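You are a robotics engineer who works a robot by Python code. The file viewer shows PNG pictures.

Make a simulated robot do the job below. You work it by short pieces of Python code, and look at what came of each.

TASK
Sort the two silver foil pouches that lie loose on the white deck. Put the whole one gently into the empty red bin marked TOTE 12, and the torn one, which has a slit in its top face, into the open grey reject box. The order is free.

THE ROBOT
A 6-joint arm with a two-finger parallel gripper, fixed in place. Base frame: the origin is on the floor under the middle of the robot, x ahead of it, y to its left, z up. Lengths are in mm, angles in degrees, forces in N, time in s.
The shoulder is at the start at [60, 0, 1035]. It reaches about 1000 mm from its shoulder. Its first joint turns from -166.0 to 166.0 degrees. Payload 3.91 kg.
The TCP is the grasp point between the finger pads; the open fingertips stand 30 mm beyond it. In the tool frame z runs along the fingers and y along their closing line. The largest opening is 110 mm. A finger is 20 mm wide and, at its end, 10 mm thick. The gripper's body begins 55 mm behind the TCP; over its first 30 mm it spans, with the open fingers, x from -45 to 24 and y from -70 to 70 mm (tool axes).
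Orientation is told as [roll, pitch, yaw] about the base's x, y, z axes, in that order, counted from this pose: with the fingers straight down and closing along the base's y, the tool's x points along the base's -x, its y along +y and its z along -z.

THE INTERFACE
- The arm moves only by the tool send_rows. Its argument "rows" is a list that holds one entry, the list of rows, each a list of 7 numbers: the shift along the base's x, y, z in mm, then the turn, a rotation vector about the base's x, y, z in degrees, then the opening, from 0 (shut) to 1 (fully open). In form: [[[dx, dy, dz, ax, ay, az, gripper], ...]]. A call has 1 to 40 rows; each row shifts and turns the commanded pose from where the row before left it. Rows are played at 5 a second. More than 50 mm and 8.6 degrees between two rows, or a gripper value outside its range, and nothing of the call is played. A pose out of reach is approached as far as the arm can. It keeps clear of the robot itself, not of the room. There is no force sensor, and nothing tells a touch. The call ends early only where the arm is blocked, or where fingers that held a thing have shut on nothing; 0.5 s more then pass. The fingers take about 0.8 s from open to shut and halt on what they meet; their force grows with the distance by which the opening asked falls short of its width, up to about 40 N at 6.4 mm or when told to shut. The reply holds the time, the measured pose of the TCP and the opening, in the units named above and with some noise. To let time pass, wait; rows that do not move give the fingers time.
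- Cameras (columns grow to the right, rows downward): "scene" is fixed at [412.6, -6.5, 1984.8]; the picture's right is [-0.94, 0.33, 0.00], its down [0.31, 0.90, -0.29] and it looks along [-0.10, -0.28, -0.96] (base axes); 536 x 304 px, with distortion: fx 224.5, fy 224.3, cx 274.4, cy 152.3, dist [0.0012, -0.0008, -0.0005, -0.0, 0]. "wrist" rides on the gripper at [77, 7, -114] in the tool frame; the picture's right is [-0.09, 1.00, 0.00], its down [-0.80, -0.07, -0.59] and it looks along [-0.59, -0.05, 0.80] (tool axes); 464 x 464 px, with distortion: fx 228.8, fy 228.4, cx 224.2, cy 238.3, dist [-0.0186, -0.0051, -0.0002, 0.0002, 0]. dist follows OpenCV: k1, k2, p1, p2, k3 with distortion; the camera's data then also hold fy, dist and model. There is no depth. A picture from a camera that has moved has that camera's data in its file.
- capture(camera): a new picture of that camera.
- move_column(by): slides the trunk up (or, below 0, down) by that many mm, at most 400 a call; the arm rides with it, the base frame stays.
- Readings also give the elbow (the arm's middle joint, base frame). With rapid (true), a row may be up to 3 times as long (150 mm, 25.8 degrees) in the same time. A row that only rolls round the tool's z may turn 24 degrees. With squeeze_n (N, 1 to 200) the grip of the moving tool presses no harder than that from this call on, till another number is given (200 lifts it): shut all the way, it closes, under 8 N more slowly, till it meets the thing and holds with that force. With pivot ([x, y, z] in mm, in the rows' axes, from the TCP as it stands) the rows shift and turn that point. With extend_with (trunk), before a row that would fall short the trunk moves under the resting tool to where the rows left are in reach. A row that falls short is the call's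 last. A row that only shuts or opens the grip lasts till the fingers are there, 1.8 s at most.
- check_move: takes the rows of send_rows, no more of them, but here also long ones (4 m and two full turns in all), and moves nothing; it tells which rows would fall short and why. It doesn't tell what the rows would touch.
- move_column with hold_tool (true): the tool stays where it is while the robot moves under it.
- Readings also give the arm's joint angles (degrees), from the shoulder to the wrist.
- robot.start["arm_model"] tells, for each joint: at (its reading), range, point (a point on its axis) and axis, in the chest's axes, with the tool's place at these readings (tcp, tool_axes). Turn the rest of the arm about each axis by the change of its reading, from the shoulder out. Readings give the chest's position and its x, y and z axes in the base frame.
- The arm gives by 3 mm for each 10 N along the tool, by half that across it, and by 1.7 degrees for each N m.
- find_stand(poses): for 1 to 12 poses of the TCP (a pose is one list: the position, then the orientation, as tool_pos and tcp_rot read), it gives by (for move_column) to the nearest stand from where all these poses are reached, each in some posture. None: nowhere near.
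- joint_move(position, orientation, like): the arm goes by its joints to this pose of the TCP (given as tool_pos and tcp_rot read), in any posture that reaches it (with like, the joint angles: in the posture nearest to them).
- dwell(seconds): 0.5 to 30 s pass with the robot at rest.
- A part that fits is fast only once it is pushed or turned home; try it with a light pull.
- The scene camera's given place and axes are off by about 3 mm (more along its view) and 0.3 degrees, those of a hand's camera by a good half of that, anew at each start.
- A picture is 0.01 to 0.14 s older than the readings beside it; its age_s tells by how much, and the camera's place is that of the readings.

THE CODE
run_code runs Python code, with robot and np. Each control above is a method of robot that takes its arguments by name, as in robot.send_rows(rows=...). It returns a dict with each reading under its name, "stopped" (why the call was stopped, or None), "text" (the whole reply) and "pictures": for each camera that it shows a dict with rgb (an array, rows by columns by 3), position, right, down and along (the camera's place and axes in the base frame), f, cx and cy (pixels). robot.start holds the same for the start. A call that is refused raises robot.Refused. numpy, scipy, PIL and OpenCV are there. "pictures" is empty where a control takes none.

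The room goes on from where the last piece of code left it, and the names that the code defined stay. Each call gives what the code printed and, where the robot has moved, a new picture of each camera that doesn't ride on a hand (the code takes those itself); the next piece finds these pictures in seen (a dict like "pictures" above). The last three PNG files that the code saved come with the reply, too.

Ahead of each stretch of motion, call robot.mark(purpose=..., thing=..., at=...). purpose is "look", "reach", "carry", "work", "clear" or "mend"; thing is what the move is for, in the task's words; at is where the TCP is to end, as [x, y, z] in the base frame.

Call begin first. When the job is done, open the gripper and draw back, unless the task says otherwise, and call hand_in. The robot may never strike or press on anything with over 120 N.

Request:
begin()

```text
The code runs in /workdir/runs/start0.
t: 0.0
tool_pos: [468.6, -24.6, 1169.2]
tcp_rot: [-0.1, 0.0, 0.0]
opening: 109.7
joint angles: [-5.7, 13.5, 0.0, 83.0, 0.0, 83.5, 5.7]
elbow: [109.9, 3.5, 1464.0]
trunk travel left (down, up): [-450.0, 90.0]
chest position: [1.6, -0.6, 1034.0]
chest axes: [[1.0, -0.0004, -0.0006], [0.0004, 1.0, 0.0], [0.0006, 0.0, 1.0]]
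at 0 s; pictures: scene
```

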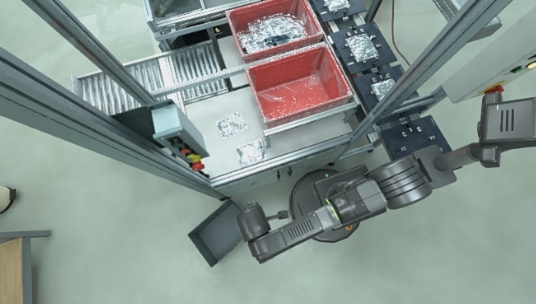

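```python
import cv2
from PIL import Image
print(robot.start.keys())
for k,v in robot.start.items():
    if k!='pictures': print(k, v)
def save(p,name,s=3,box=None):
    im=p['rgb'] if isinstance(p,dict) else p
    if box: im=im[box[1]:box[3],box[0]:box[2]]
    im=cv2.resize(im,None,fx=s,fy=s,interpolation=cv2.INTER_CUBIC)
    Image.fromarray(im).save(name)
r=robot.capture(camera='scene'); S0=r['pictures']['scene']
print({k:v for k,v in S0.items() if k!='rgb'})
r=robot.capture(camera='wrist'); W0=r['pictures']['wrist']
print({k:v for k,v in W0.items() if k!='rgb'})
save(S0,'s.png',3); save(S0,'s2.png',6,(160,20,380,280)); save(W0,'w.png',2)
```

```text
dict_keys(['stopped', 'text', 't', 'tool_pos', 'tcp_rot', 'opening', 'joint angles', 'elbow', 'trunk travel left (down, up)', 'chest position', 'chest axes', 'pictures', 'arm_model'])
stopped None
text t: 0.0
tool_pos: [468.6, -24.6, 1169.2]
tcp_rot: [-0.1, 0.0, 0.0]
opening: 109.7
joint angles: [-5.7, 13.5, 0.0, 83.0, 0.0, 83.5, 5.7]
elbow: [109.9, 3.5, 1464.0]
trunk travel left (down, up): [-450.0, 90.0]
chest position: [1.6, -0.6, 1034.0]
chest axes: [[1.0, -0.0004, -0.0006], [0.0004, 1.0, 0.0], [0.0006, 0.0, 1.0]]
t 0.0
tool_pos [468.6, -24.6, 1169.2]
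tcp_rot [-0.1, 0.0, 0.0]
opening 109.7
joint angles [-5.7, 13.5, 0.0, 83.0, 0.0, 83.5, 5.7]
elbow [109.9, 3.5, 1464.0]
trunk travel left (down, up) [-450.0, 90.0]
chest position [1.6, -0.6, 1034.0]
chest axes [[1.0, -0.0004, -0.0006], [0.0004, 1.0, 0.0], [0.0006, 0.0, 1.0]]
arm_model {'at': [-5.71, 13.46, 0.0, 83.0, 0.0, 83.54, 5.73], 'range': [[-164.0, 164.0], [-84.0, 118.0], [0.0, 0.0], [2.0, 152.0], [-164.0, 164.0], [-115.0, 115.0], [-172.0, 172.0]], 'point': [[59.5, 0.0, -179.8], [59.4, 0.0, 0.2], [89.2, 3.0, 125.6], [110.4, 5.1, 430.0], [218.7, 15.9, 367.4], [467.2, -24.7, 340.0], [467.3, -24.7, 270.0]], 'axis': [[0.0006, 0.0, -1.0], [-0.0994, 0.995, -0.0001], [0.0, 0.0, 0.0], [-0.0994, 0.995, -0.0001], [0.9888, 0.0988, -0.112], [-0.0994, 0.995, -0.0001], [0.0006, -0.0001, -1.0]], 'slides': [False, False, False, False, False, False, False], 'tcp': [467.4, -24.7, 135.0], 'tool_axes': [[-1.0, 0.0004, -0.0006], [0.0004, 1.0, -0.0001], [0.0006, -0.0001, -1.0]]}
{'position': array([ 412.6,   -6.5, 1984.8]), 'right': array([-0.9446,  0.3283,  0.    ]), 'down': array([ 0.314 ,  0.9033, -0.2924]), 'along': array([-0.096 , -0.2762, -0.9563]), 'f': 224.5, 'cx': 274.4, 'cy': 152.3, 'fy': 224.3, 'dist': array([ 0.0012, -0.0008, -0.0005, -0.    ,  0.    ]), 'model': 'radial', 'age_s': 0.027}
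{'position': array([ 391.5,  -18.7, 1283.8]), 'right': array([8.980e-02, 9.959e-01, 3.000e-04]), 'down': array([ 0.8015, -0.0724,  0.5936]), 'along': array([ 0.5912, -0.0532, -0.8048]), 'f': 228.8, 'cx': 224.2, 'cy': 238.3, 'fy': 228.4, 'dist': array([-0.0186, -0.0051, -0.0002,  0.0002,  0.    ]), 'model': 'radial', 'age_s': 0.024}
at 0 s; pictures: s.png, s2.png, w.png
```

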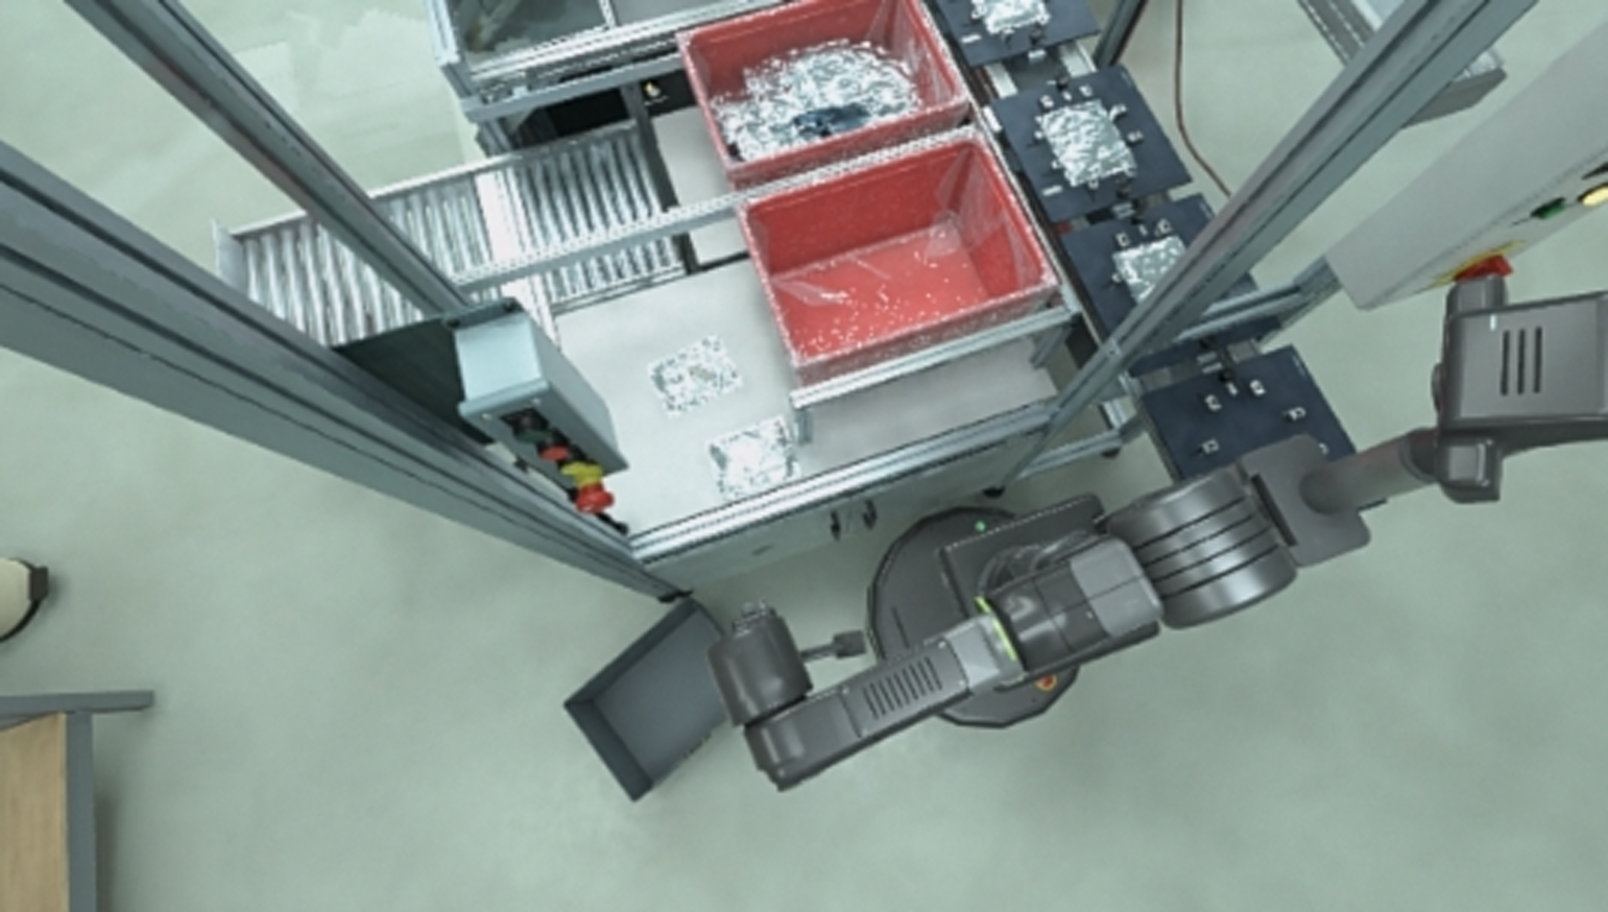

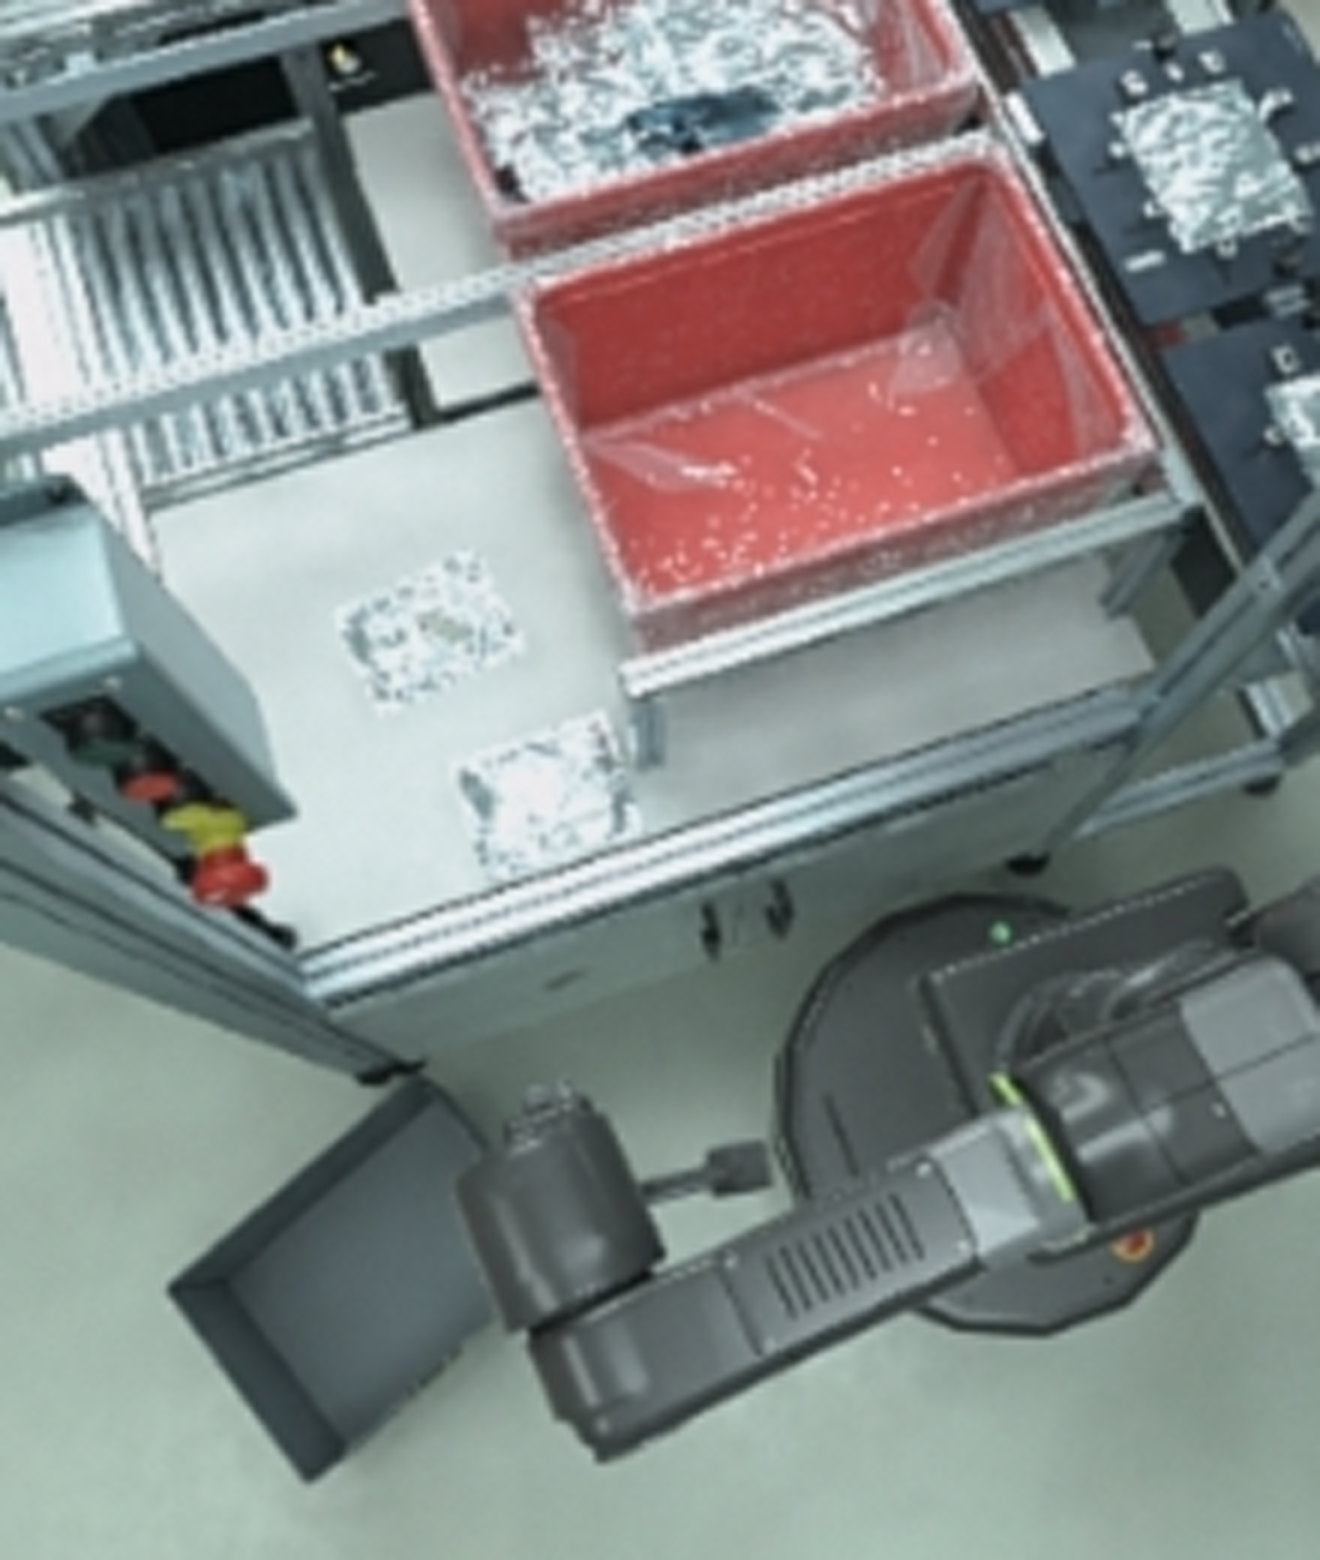

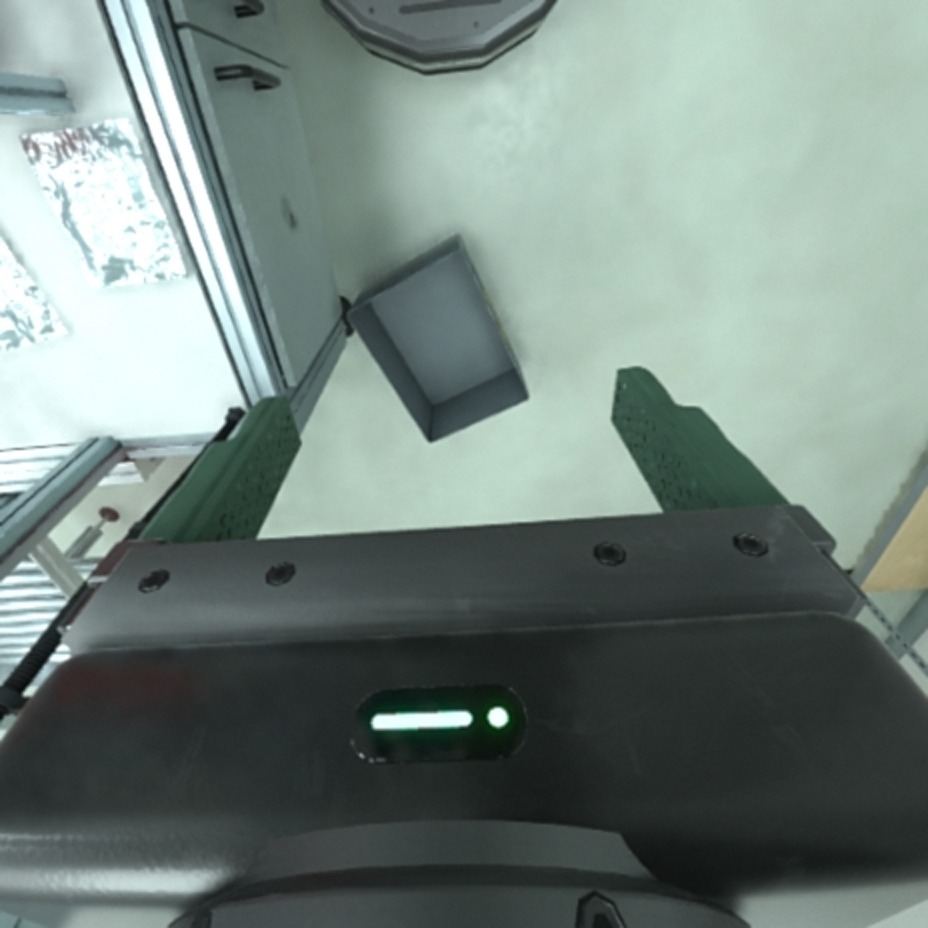

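```python
def ray(p,u,v):
    K=np.array([[p['f'],0,p['cx']],[0,p['fy'],p['cy']],[0,0,1.]])
    x,y=cv2.undistortPoints(np.array([[[u,v]]],float),K,np.array(p['dist'],float))[0,0]
    d=x*np.array(p['right'])+y*np.array(p['down'])+np.array(p['along'])
    return np.array(p['position'],float),d/np.linalg.norm(d)
def onz(p,u,v,z):
    o,d=ray(p,u,v); return o+d*(z-o[2])/d[2]
def tri(*obs):
    A=np.zeros((3,3));b=np.zeros(3);R=[]
    for p,u,v in obs:
        o,d=ray(p,u,v);M=np.eye(3)-np.outer(d,d);A+=M;b+=M@o;R.append((o,M))
    X=np.linalg.solve(A,b)
    return X.round(1),[round(float(np.linalg.norm(M@(X-o))),1) for o,M in R]
def proj(p,X):
    X=np.atleast_2d(np.array(X,float))-np.array(p['position'])
    c=np.stack([X@np.array(p['right']),X@np.array(p['down']),X@np.array(p['along'])],1)
    K=np.array([[p['f'],0,p['cx']],[0,p['fy'],p['cy']],[0,0,1.]])
    return cv2.projectPoints(c,np.zeros(3),np.zeros(3),K,np.array(p['dist'],float))[0][:,0]
def up(x,y,s,o=(0,0)): return ((x+.5)/s-.5+o[0],(y+.5)/s-.5+o[1])
for n,w,s in [('boxC',(430,441),(168,1292)),('boxB',(528,398),(309,1482)),('boxD',(349,313),(425,1075)),('boxCb',(434,403),(224,1282)),
  ('p1',(97,288),(458,765)),('p2',(21,135),(605,712)),('foot',(346,318),(390,1075)),('railend',(262,397),(305,985)),('post',(72,112),(643,768)),('q1',(70,333),(380,712))]:
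    print(n,tri((W0,*up(*w,2)),(S0,*up(*s,6,(160,20)))))
save(W0,'w.png',6,(0,0,200,260)); save(S0,'s2.png',14,(200,95,290,185))
```

```text
boxC (array([1056.5, -127.6,  204. ]), [3.5, 3.5])
boxB (array([943.1, 138.6, 212.6]), [2.0, 2.0])
boxD (array([ 674.3, -265.5,  262.3]), [1.0, 1.0])
boxCb (array([1072.4, -128.4,  -55.2]), [0.1, 0.1])
p1 (array([ 498.4, -502.8,  648.9]), [3.5, 3.5])
p2 (array([ 329.7, -515.3,  633.4]), [1.0, 1.0])
foot (array([ 745.4, -317.2,   66.8]), [6.7, 6.7])
railend (array([ 707.7, -349.5,  601.6]), [8.6, 8.6])
post (array([ 314.2, -442.8,  632.3]), [1.8, 1.8])
q1 (array([ 561.3, -599.2,  620.5]), [2.1, 2.1])
at 0 s; pictures: w.png, s2.png
```

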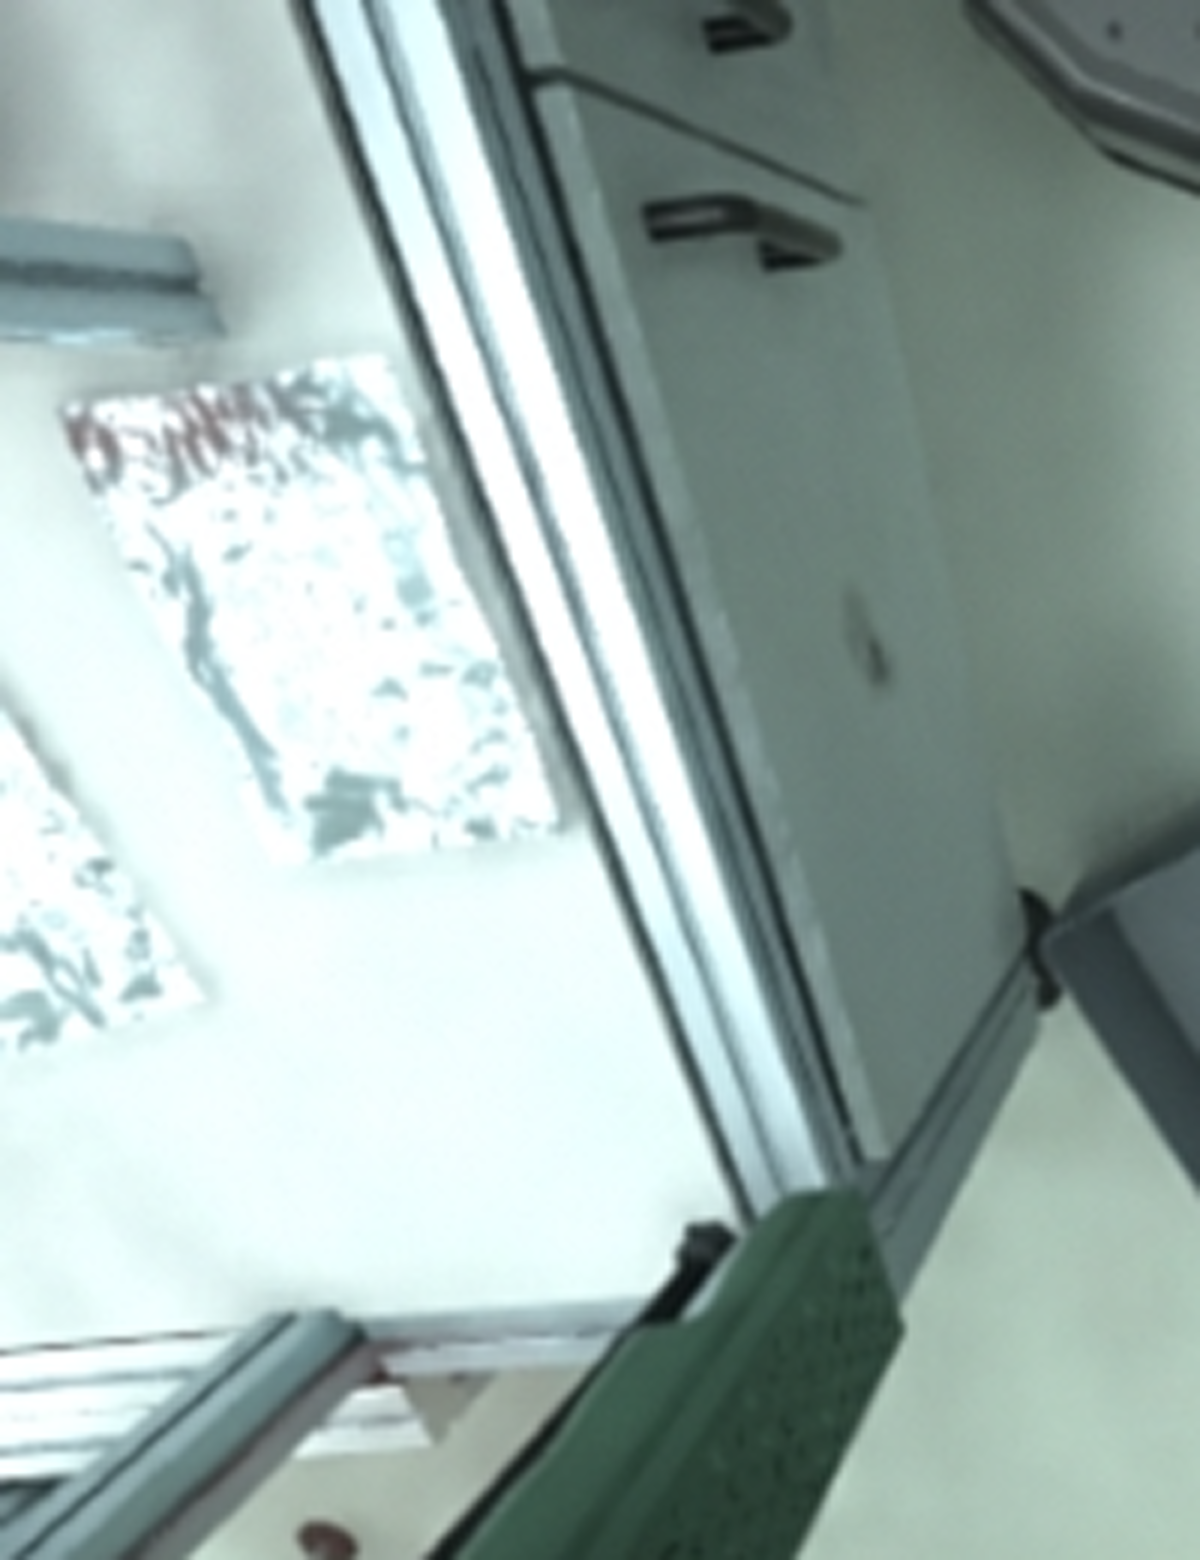

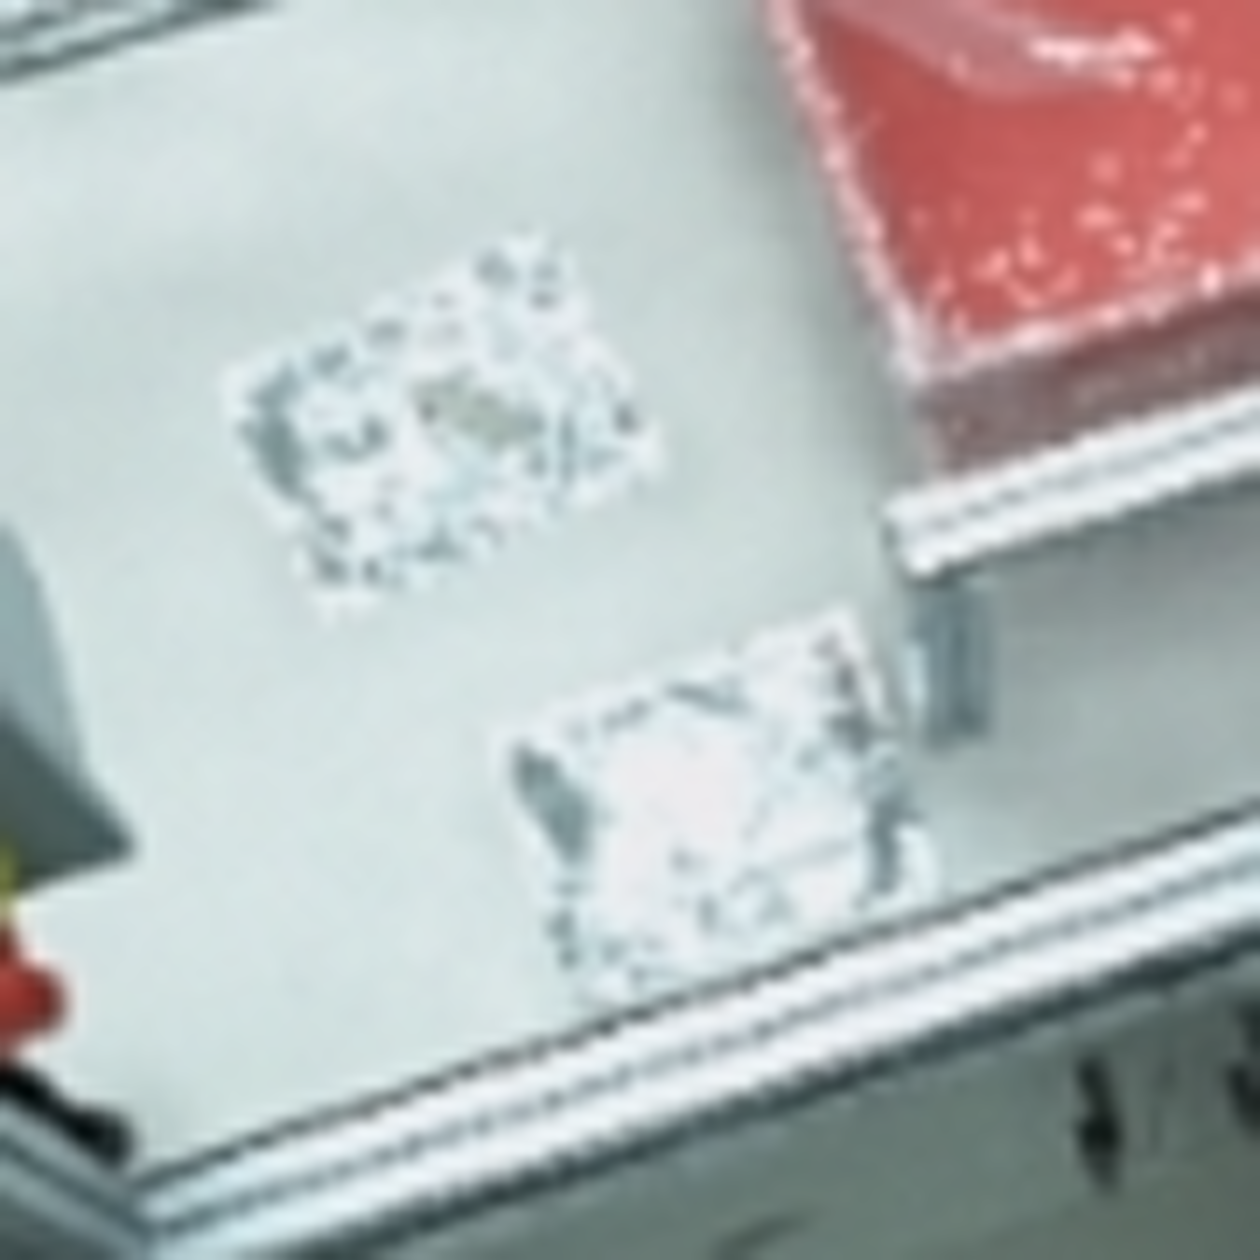

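```python
for n,w,s in [('p1',(280,868),(490,738)),('p2',(55,403),(848,603)),('p3',(388,352),(945,885)),('p4',(567,828),(590,1015)),('q1',(210,1000),(325,625)),('post',(228,335),(925,748))]:
    print(n,tri((W0,*up(*w,6)),(S0,*up(*s,14,(200,95)))))
for z in (620,640,660):
    P=[onz(W0,*up(*w,6),z) for w in [(280,868),(55,403),(388,352),(567,828)]]
    Q=[onz(S0,*up(*w,14,(200,95)),z) for w in [(215,372),(540,225),(670,462),(325,625)]]
    for X in (P,Q): print(z,np.round(X)[:,:2].tolist(),[round(np.linalg.norm(X[i]-X[i-1])) for i in range(4)])
def avg(cam,n=8):
    ps=[robot.capture(camera=cam)['pictures'][cam] for i in range(n)]
    p=dict(ps[0]); p['rgb']=np.mean([q['rgb'].astype(float) for q in ps],0).round().astype(np.uint8)
    for k in ('position','right','down','along'): p[k]=np.mean([q[k] for q in ps],0)
    return p
S0=avg('scene');W0=avg('wrist')
save(S0,'s.png',6,(0,0,270,220)); save(S0,'s2.png',6,(220,0,480,220))
```

```text
p1 (array([ 502.4, -504.1,  653.5]), [0.9, 0.9])
p2 (array([ 328.9, -521.6,  629.4]), [2.1, 2.1])
p3 (array([ 330.6, -377.5,  635.3]), [1.6, 1.6])
p4 (array([ 497.7, -366.5,  657.7]), [0.4, 0.4])
q1 (array([ 560.7, -589.6,  631.2]), [0.3, 0.3])
post (array([ 317. , -445.8,  621.2]), [2.3, 2.3])
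620 [[507.0, -530.0], [326.0, -529.0], [328.0, -386.0], [505.0, -387.0]] [143, 181, 143, 177]
620 [[578.0, -735.0], [410.0, -759.0], [387.0, -620.0], [562.0, -594.0]] [141, 169, 140, 177]
640 [[504.0, -515.0], [328.0, -513.0], [329.0, -375.0], [501.0, -376.0]] [139, 176, 139, 172]
640 [[575.0, -724.0], [410.0, -748.0], [388.0, -611.0], [560.0, -586.0]] [139, 167, 138, 174]
660 [[500.0, -499.0], [330.0, -498.0], [331.0, -364.0], [498.0, -365.0]] [134, 170, 134, 166]
660 [[573.0, -714.0], [410.0, -737.0], [388.0, -602.0], [558.0, -577.0]] [137, 164, 136, 171]
at 0 s; pictures: s.png, s2.png
```

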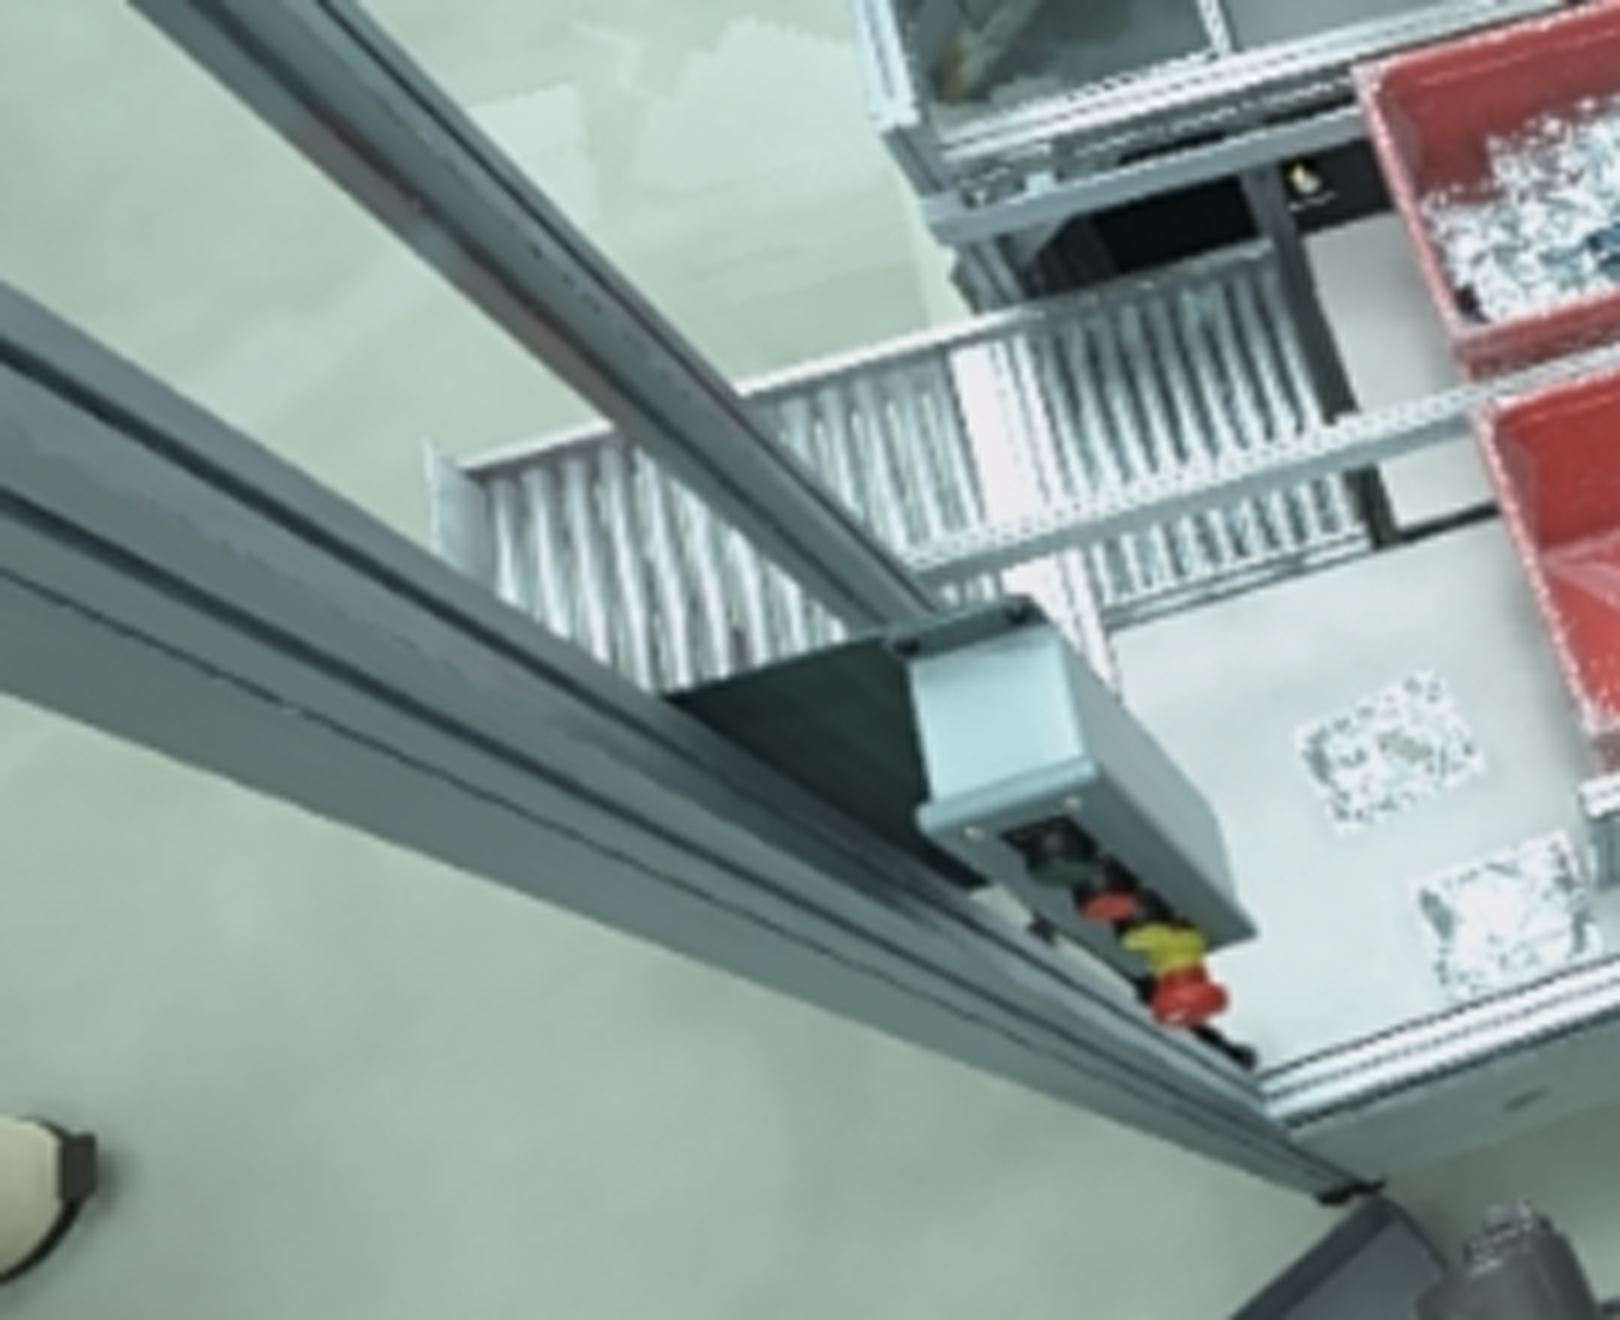

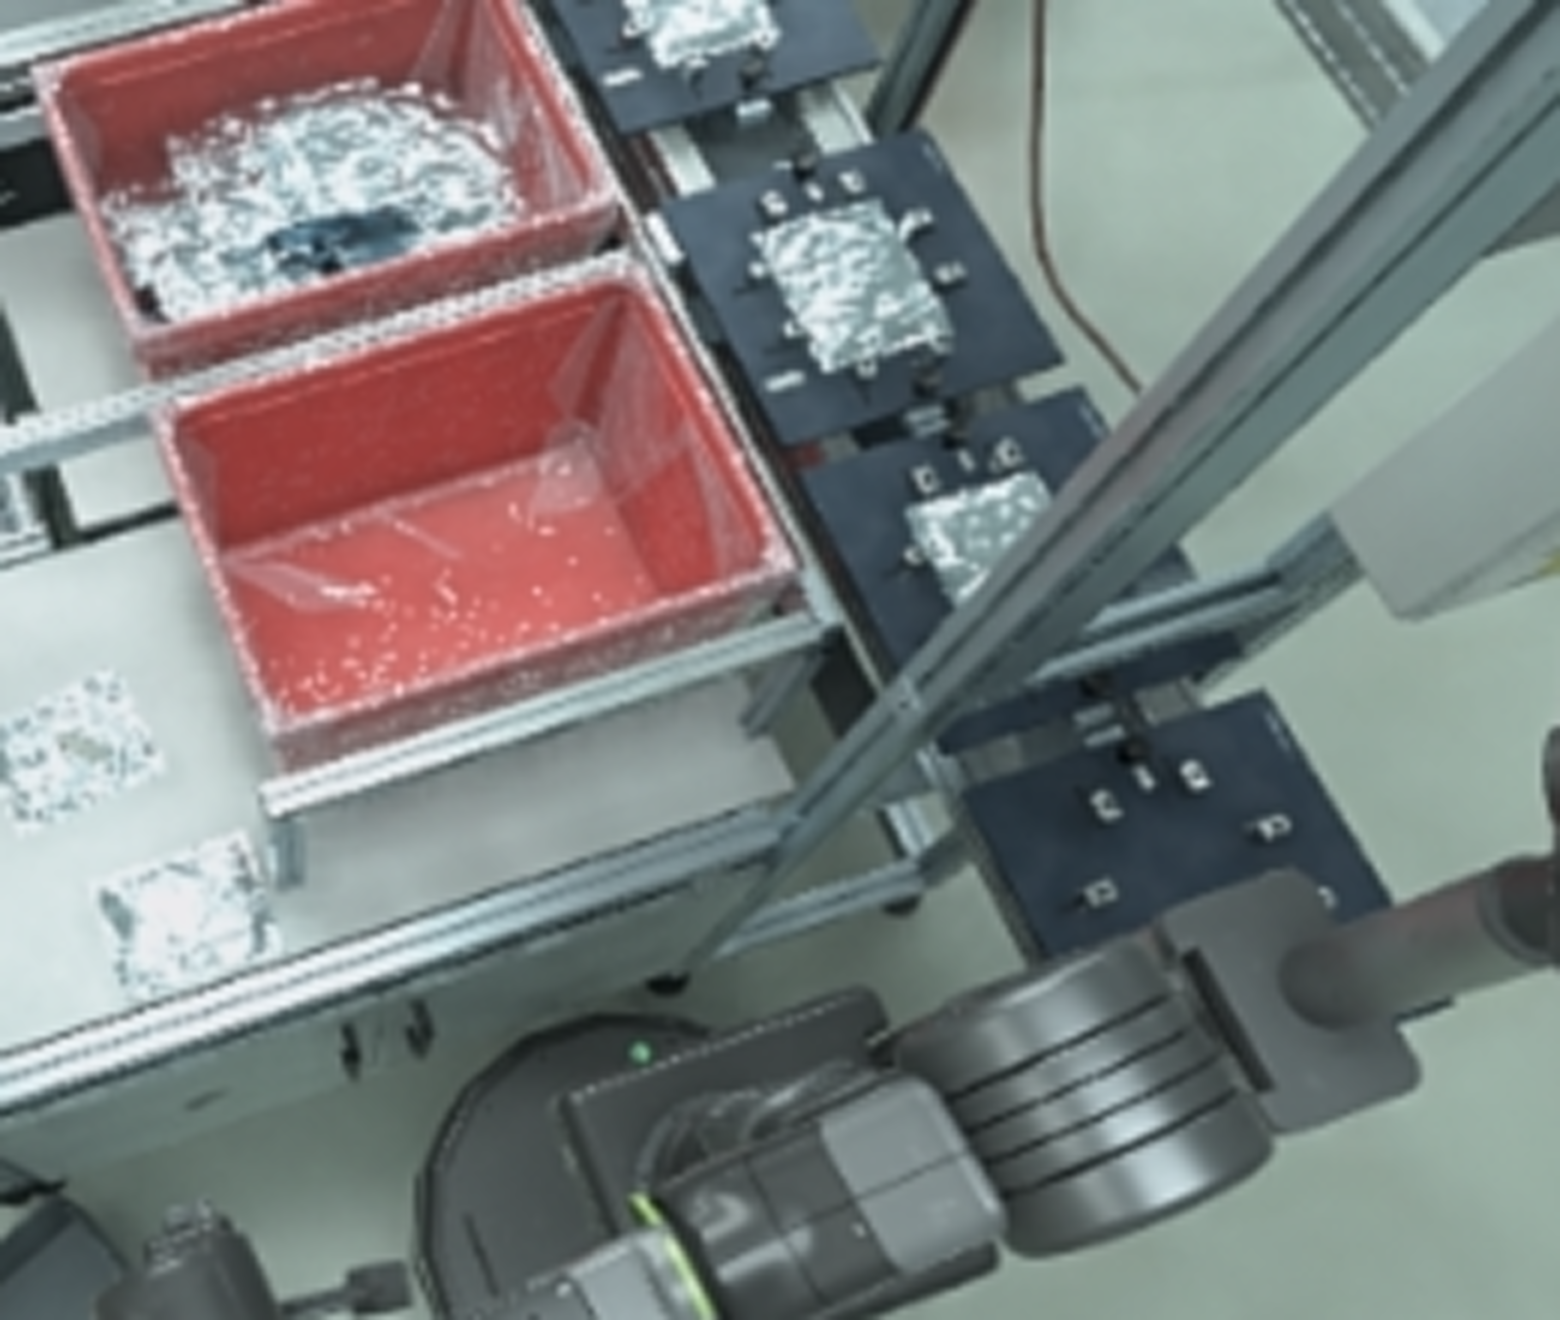

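```python
def onax(p,u,v,ax,val):
    o,d=ray(p,u,v); return (o+d*(val-o[ax])/d[ax]).round()
print('post',onz(S0,*up(1262,1078,6),620),onz(S0,*up(1275,1120,6),620))
for y in (-330,-360,-390):
    print(y,'plate',onax(S0,*up(665,697,6),1,y),onax(S0,*up(1030,598,6),1,y),onax(S0,*up(985,888,6),1,y))
for z in (1350,1400,1450):
    print(z,[onz(S0,*up(*w,6),z).round().tolist() for w in [(1055,625),(1095,770),(925,830),(912,665)]])
for z in (1100,1150,1200): print(z,onz(S0,*up(1255,935,6),z).round(),onz(S0,*up(1225,1000,6),z).round())
for z in (850,900,950):
    print('rim',z,[onz(S0,*up(*w,6,(220,0)),z).round().tolist() for w in [(152,405),(630,262),(795,560),(272,730)]])
for z in (630,680):
    print('bottom',z,[onz(S0,*up(*w,6,(220,0)),z).round().tolist() for w in [(215,555),(590,440)]])
for z in (760,800,840): print('rail',z,[onz(S0,*up(*w,6,(220,0)),z).round().tolist() for w in [(262,785),(272,815),(820,630)]])
print('post2',onz(S0,*up(785,825,6,(220,0)),620))
print(robot.check_move(rows=[[[-50,-400,-250,0,0,-90,1]]])['text'])
```

```text
post [ 705.89922237 -367.05366562  620.        ] [ 704.16789068 -320.98669008  620.        ]
-330 plate [ 677. -330. 1541.] [ 546. -330. 1537.] [ 670. -330. 1312.]
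-360 plate [ 702. -360. 1500.] [ 558. -360. 1495.] [ 693. -360. 1250.]
-390 plate [ 727. -390. 1459.] [ 570. -390. 1453.] [ 717. -390. 1187.]
1350 [[592.0, -445.0, 1350.0], [590.0, -356.0, 1350.0], [678.0, -352.0, 1350.0], [667.0, -446.0, 1350.0]]
1400 [[578.0, -410.0, 1400.0], [576.0, -329.0, 1400.0], [657.0, -325.0, 1400.0], [647.0, -411.0, 1400.0]]
1450 [[564.0, -376.0, 1450.0], [562.0, -301.0, 1450.0], [636.0, -298.0, 1450.0], [627.0, -377.0, 1450.0]]
1100 [ 583. -338. 1100.] [ 613. -300. 1100.]
1150 [ 573. -319. 1150.] [ 602. -283. 1150.]
1200 [ 563. -300. 1200.] [ 590. -267. 1200.]
rim 850 [[290.0, -896.0, 850.0], [-228.0, -901.0, 850.0], [-240.0, -525.0, 850.0], [289.0, -521.0, 850.0]]
rim 900 [[296.0, -856.0, 900.0], [-200.0, -861.0, 900.0], [-212.0, -502.0, 900.0], [295.0, -498.0, 900.0]]
rim 950 [[301.0, -817.0, 950.0], [-171.0, -822.0, 950.0], [-183.0, -479.0, 950.0], [300.0, -475.0, 950.0]]
bottom 630 [[258.0, -850.0, 630.0], [-207.0, -852.0, 630.0]]
bottom 680 [[263.0, -819.0, 680.0], [-184.0, -820.0, 680.0]]
rail 760 [[307.0, -509.0, 760.0], [308.0, -476.0, 760.0], [-282.0, -484.0, 760.0]]
rail 800 [[311.0, -493.0, 800.0], [311.0, -461.0, 800.0], [-259.0, -468.0, 800.0]]
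rail 840 [[314.0, -476.0, 840.0], [315.0, -445.0, 840.0], [-237.0, -453.0, 840.0]]
post2 [-224.35715895 -336.26206401  620.        ]
every row is in reach
at 0 s; pictures: scene
```

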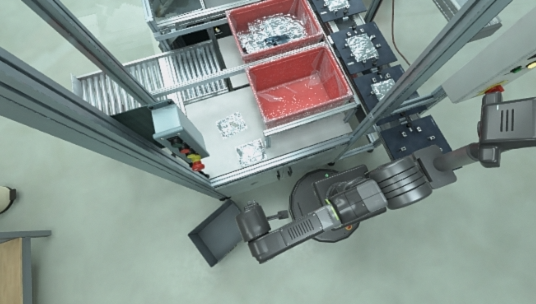

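```python
from scipy.spatial.transform import Rotation as Rot, Slerp
from scipy.interpolate import PchipInterpolator
cmd={'p':np.array([468.6,-24.6,1169.2]),'e':np.array([0,0,0.]),'g':1.0}
def RR(e): return Rot.from_euler('xyz',e,degrees=True)
def plan(wps,v=40,w=7.5,start=None,ease=True):
    c=start or cmd
    K=[np.r_[c['p'],c['e'],c['g']]]
    for p,e,g in wps: K.append(np.r_[p,K[-1][3:6] if e is None else e,K[-1][6] if g is None else g])
    K=np.array(K,float)
    d=[max(np.linalg.norm(b[:3]-a[:3])/v,np.degrees((RR(b[3:6])*RR(a[3:6]).inv()).magnitude())/w,0.5) for a,b in zip(K,K[1:])]
    s=np.r_[0,np.cumsum(d)]; f=PchipInterpolator(s,K)
    n=int(np.ceil(s[-1]))+(2 if ease else 0)
    while True:
        wt=np.ones(n)
        if ease:
            for i,x in enumerate((.35,.7)):
                if n>2*i+1: wt[i]=wt[-1-i]=x
        T=f(np.r_[0,np.cumsum(wt)]/wt.sum()*s[-1])
        rows=[np.r_[b[:3]-a[:3],(RR(b[3:6])*RR(a[3:6]).inv()).as_rotvec(degrees=True),np.clip(b[6],0,1)] for a,b in zip(T,T[1:])]
        if all(np.linalg.norm(r[:3])<49 and np.linalg.norm(r[3:6])<8.4 for r in rows): break
        n+=1
    return [list(map(float,r)) for r in rows],K[-1]
def go(wps,v=40,w=7.5,ease=True,**kw):
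    rows,E=plan(wps,v,w,ease=ease)
    assert len(rows)<=40,len(rows)
    if 'extend_with' not in kw:
        t=robot.check_move(rows=[rows])['text']
        assert 'every row is in reach' in t,t
    r=robot.send_rows(rows=[rows],**kw)
    cmd['p'],cmd['e'],cmd['g']=E[:3],E[3:6],E[6]
    print(len(rows),'rows; stopped',r['stopped'],'t',r['t'],r['tool_pos'],r['tcp_rot'],r['opening'],r['joint angles'],r['elbow'],r['chest position'])
    return r
robot.mark(purpose='reach',thing='the silver foil pouches on the white deck',at=[430,-450,900])
r=go([([410,-250,1050],[0,0,-50],1),([430,-450,900],[0,0,-90],1)])
W1=avg('wrist',4); save(W1,'w.png',3)
```

```text
15 rows; stopped None t 4.1 [429.5, -451.8, 900.4] [0.0, -0.1, -90.3] 109.7 [44.1, 51.0, 0.0, 72.1, -0.2, 56.9, 46.2] [276.3, -209.9, 1341.9] [1.3, -1.5, 1034.3]
at 4 s; pictures: scene, w.png
```

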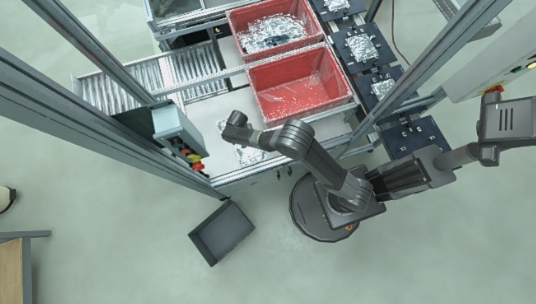

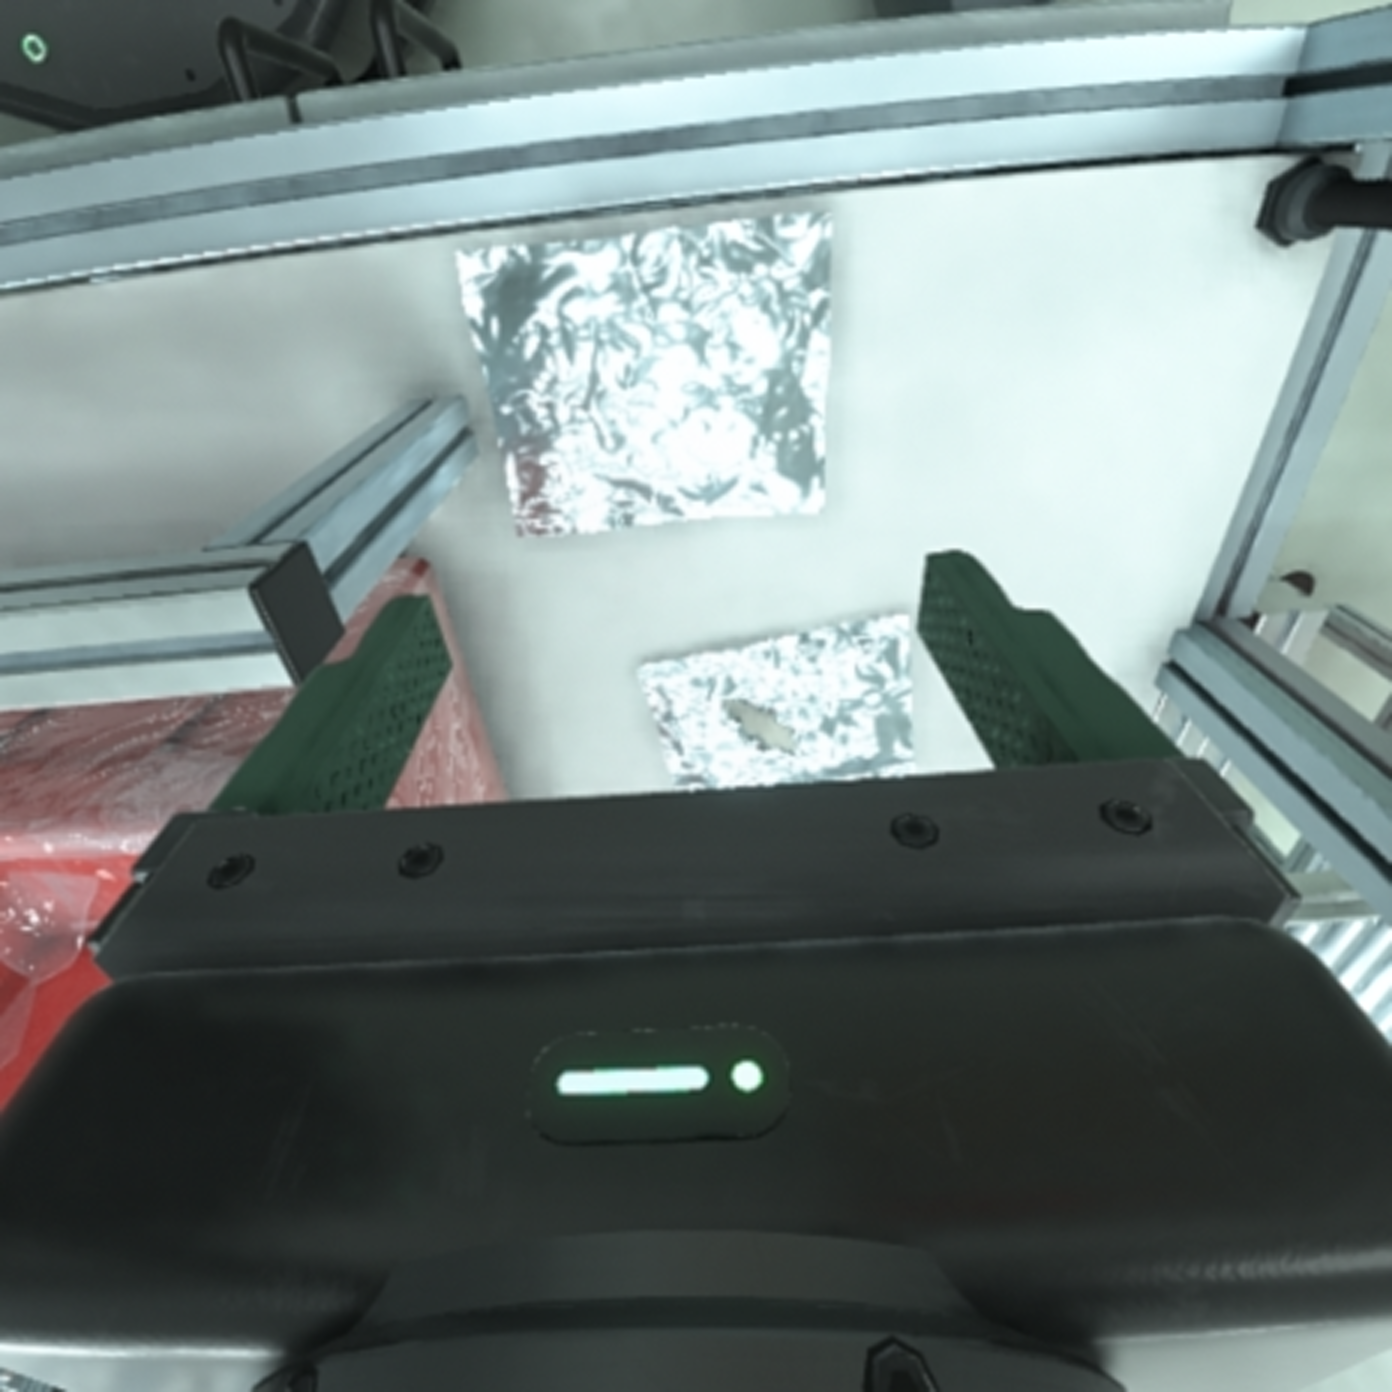

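```python
S1=avg('scene')
for n,w,w1 in [('p1',(280,868),(823,513)),('p2',(55,403),(516,537)),('p3',(388,352),(456,251)),('p4',(567,828),(832,211)),('q1',(210,1000),(909,614)),('post',(228,335),(464,397))]:
    print(n,tri((W0,*up(*w,6)),(W1,*up(*w1,3))))
print('q2',tri((S0,*up(670,462,14,(200,95))),(W1,*up(638,665,3))))
print('slit',tri((S0,*up(478,412,14,(200,95))),(W1,*up(762,726,3))))
print('railtop',tri((S0,*up(272,815,6,(220,0))),(W1,*up(247,590,3))))
print('postcorner',tri((S0,*up(1262,1078,6)),(W1,*up(1279,145,3))))
save(W1,'w.png',9,(135,50,295,195)); save(W1,'w2.png',12,(200,190,320,275)); save(S1,'s.png',10,(170,180,280,280))
```

```text
p1 (array([ 505.8, -518.7,  635.1]), [1.1, 1.1])
p2 (array([ 328.2, -519.5,  630.6]), [1.4, 1.4])
p3 (array([ 330.8, -378.7,  631.1]), [2.3, 2.3])
p4 (array([ 504.1, -378.7,  635.9]), [2.2, 2.2])
q1 (array([ 561.3, -588.2,  633.9]), [1.6, 1.6])
post (array([ 316.4, -442.8,  624.2]), [1.5, 1.5])
q2 (array([ 387.7, -622.2,  615.8]), [0.4, 0.4])
slit (array([ 467.1, -662.8,  642.5]), [2.5, 2.5])
railtop (array([ 315.7, -442.7,  849. ]), [0.9, 0.9])
postcorner (array([ 705.4, -366.8,  626.9]), [1.7, 1.7])
at 4 s; pictures: w.png, w2.png, s.png
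```

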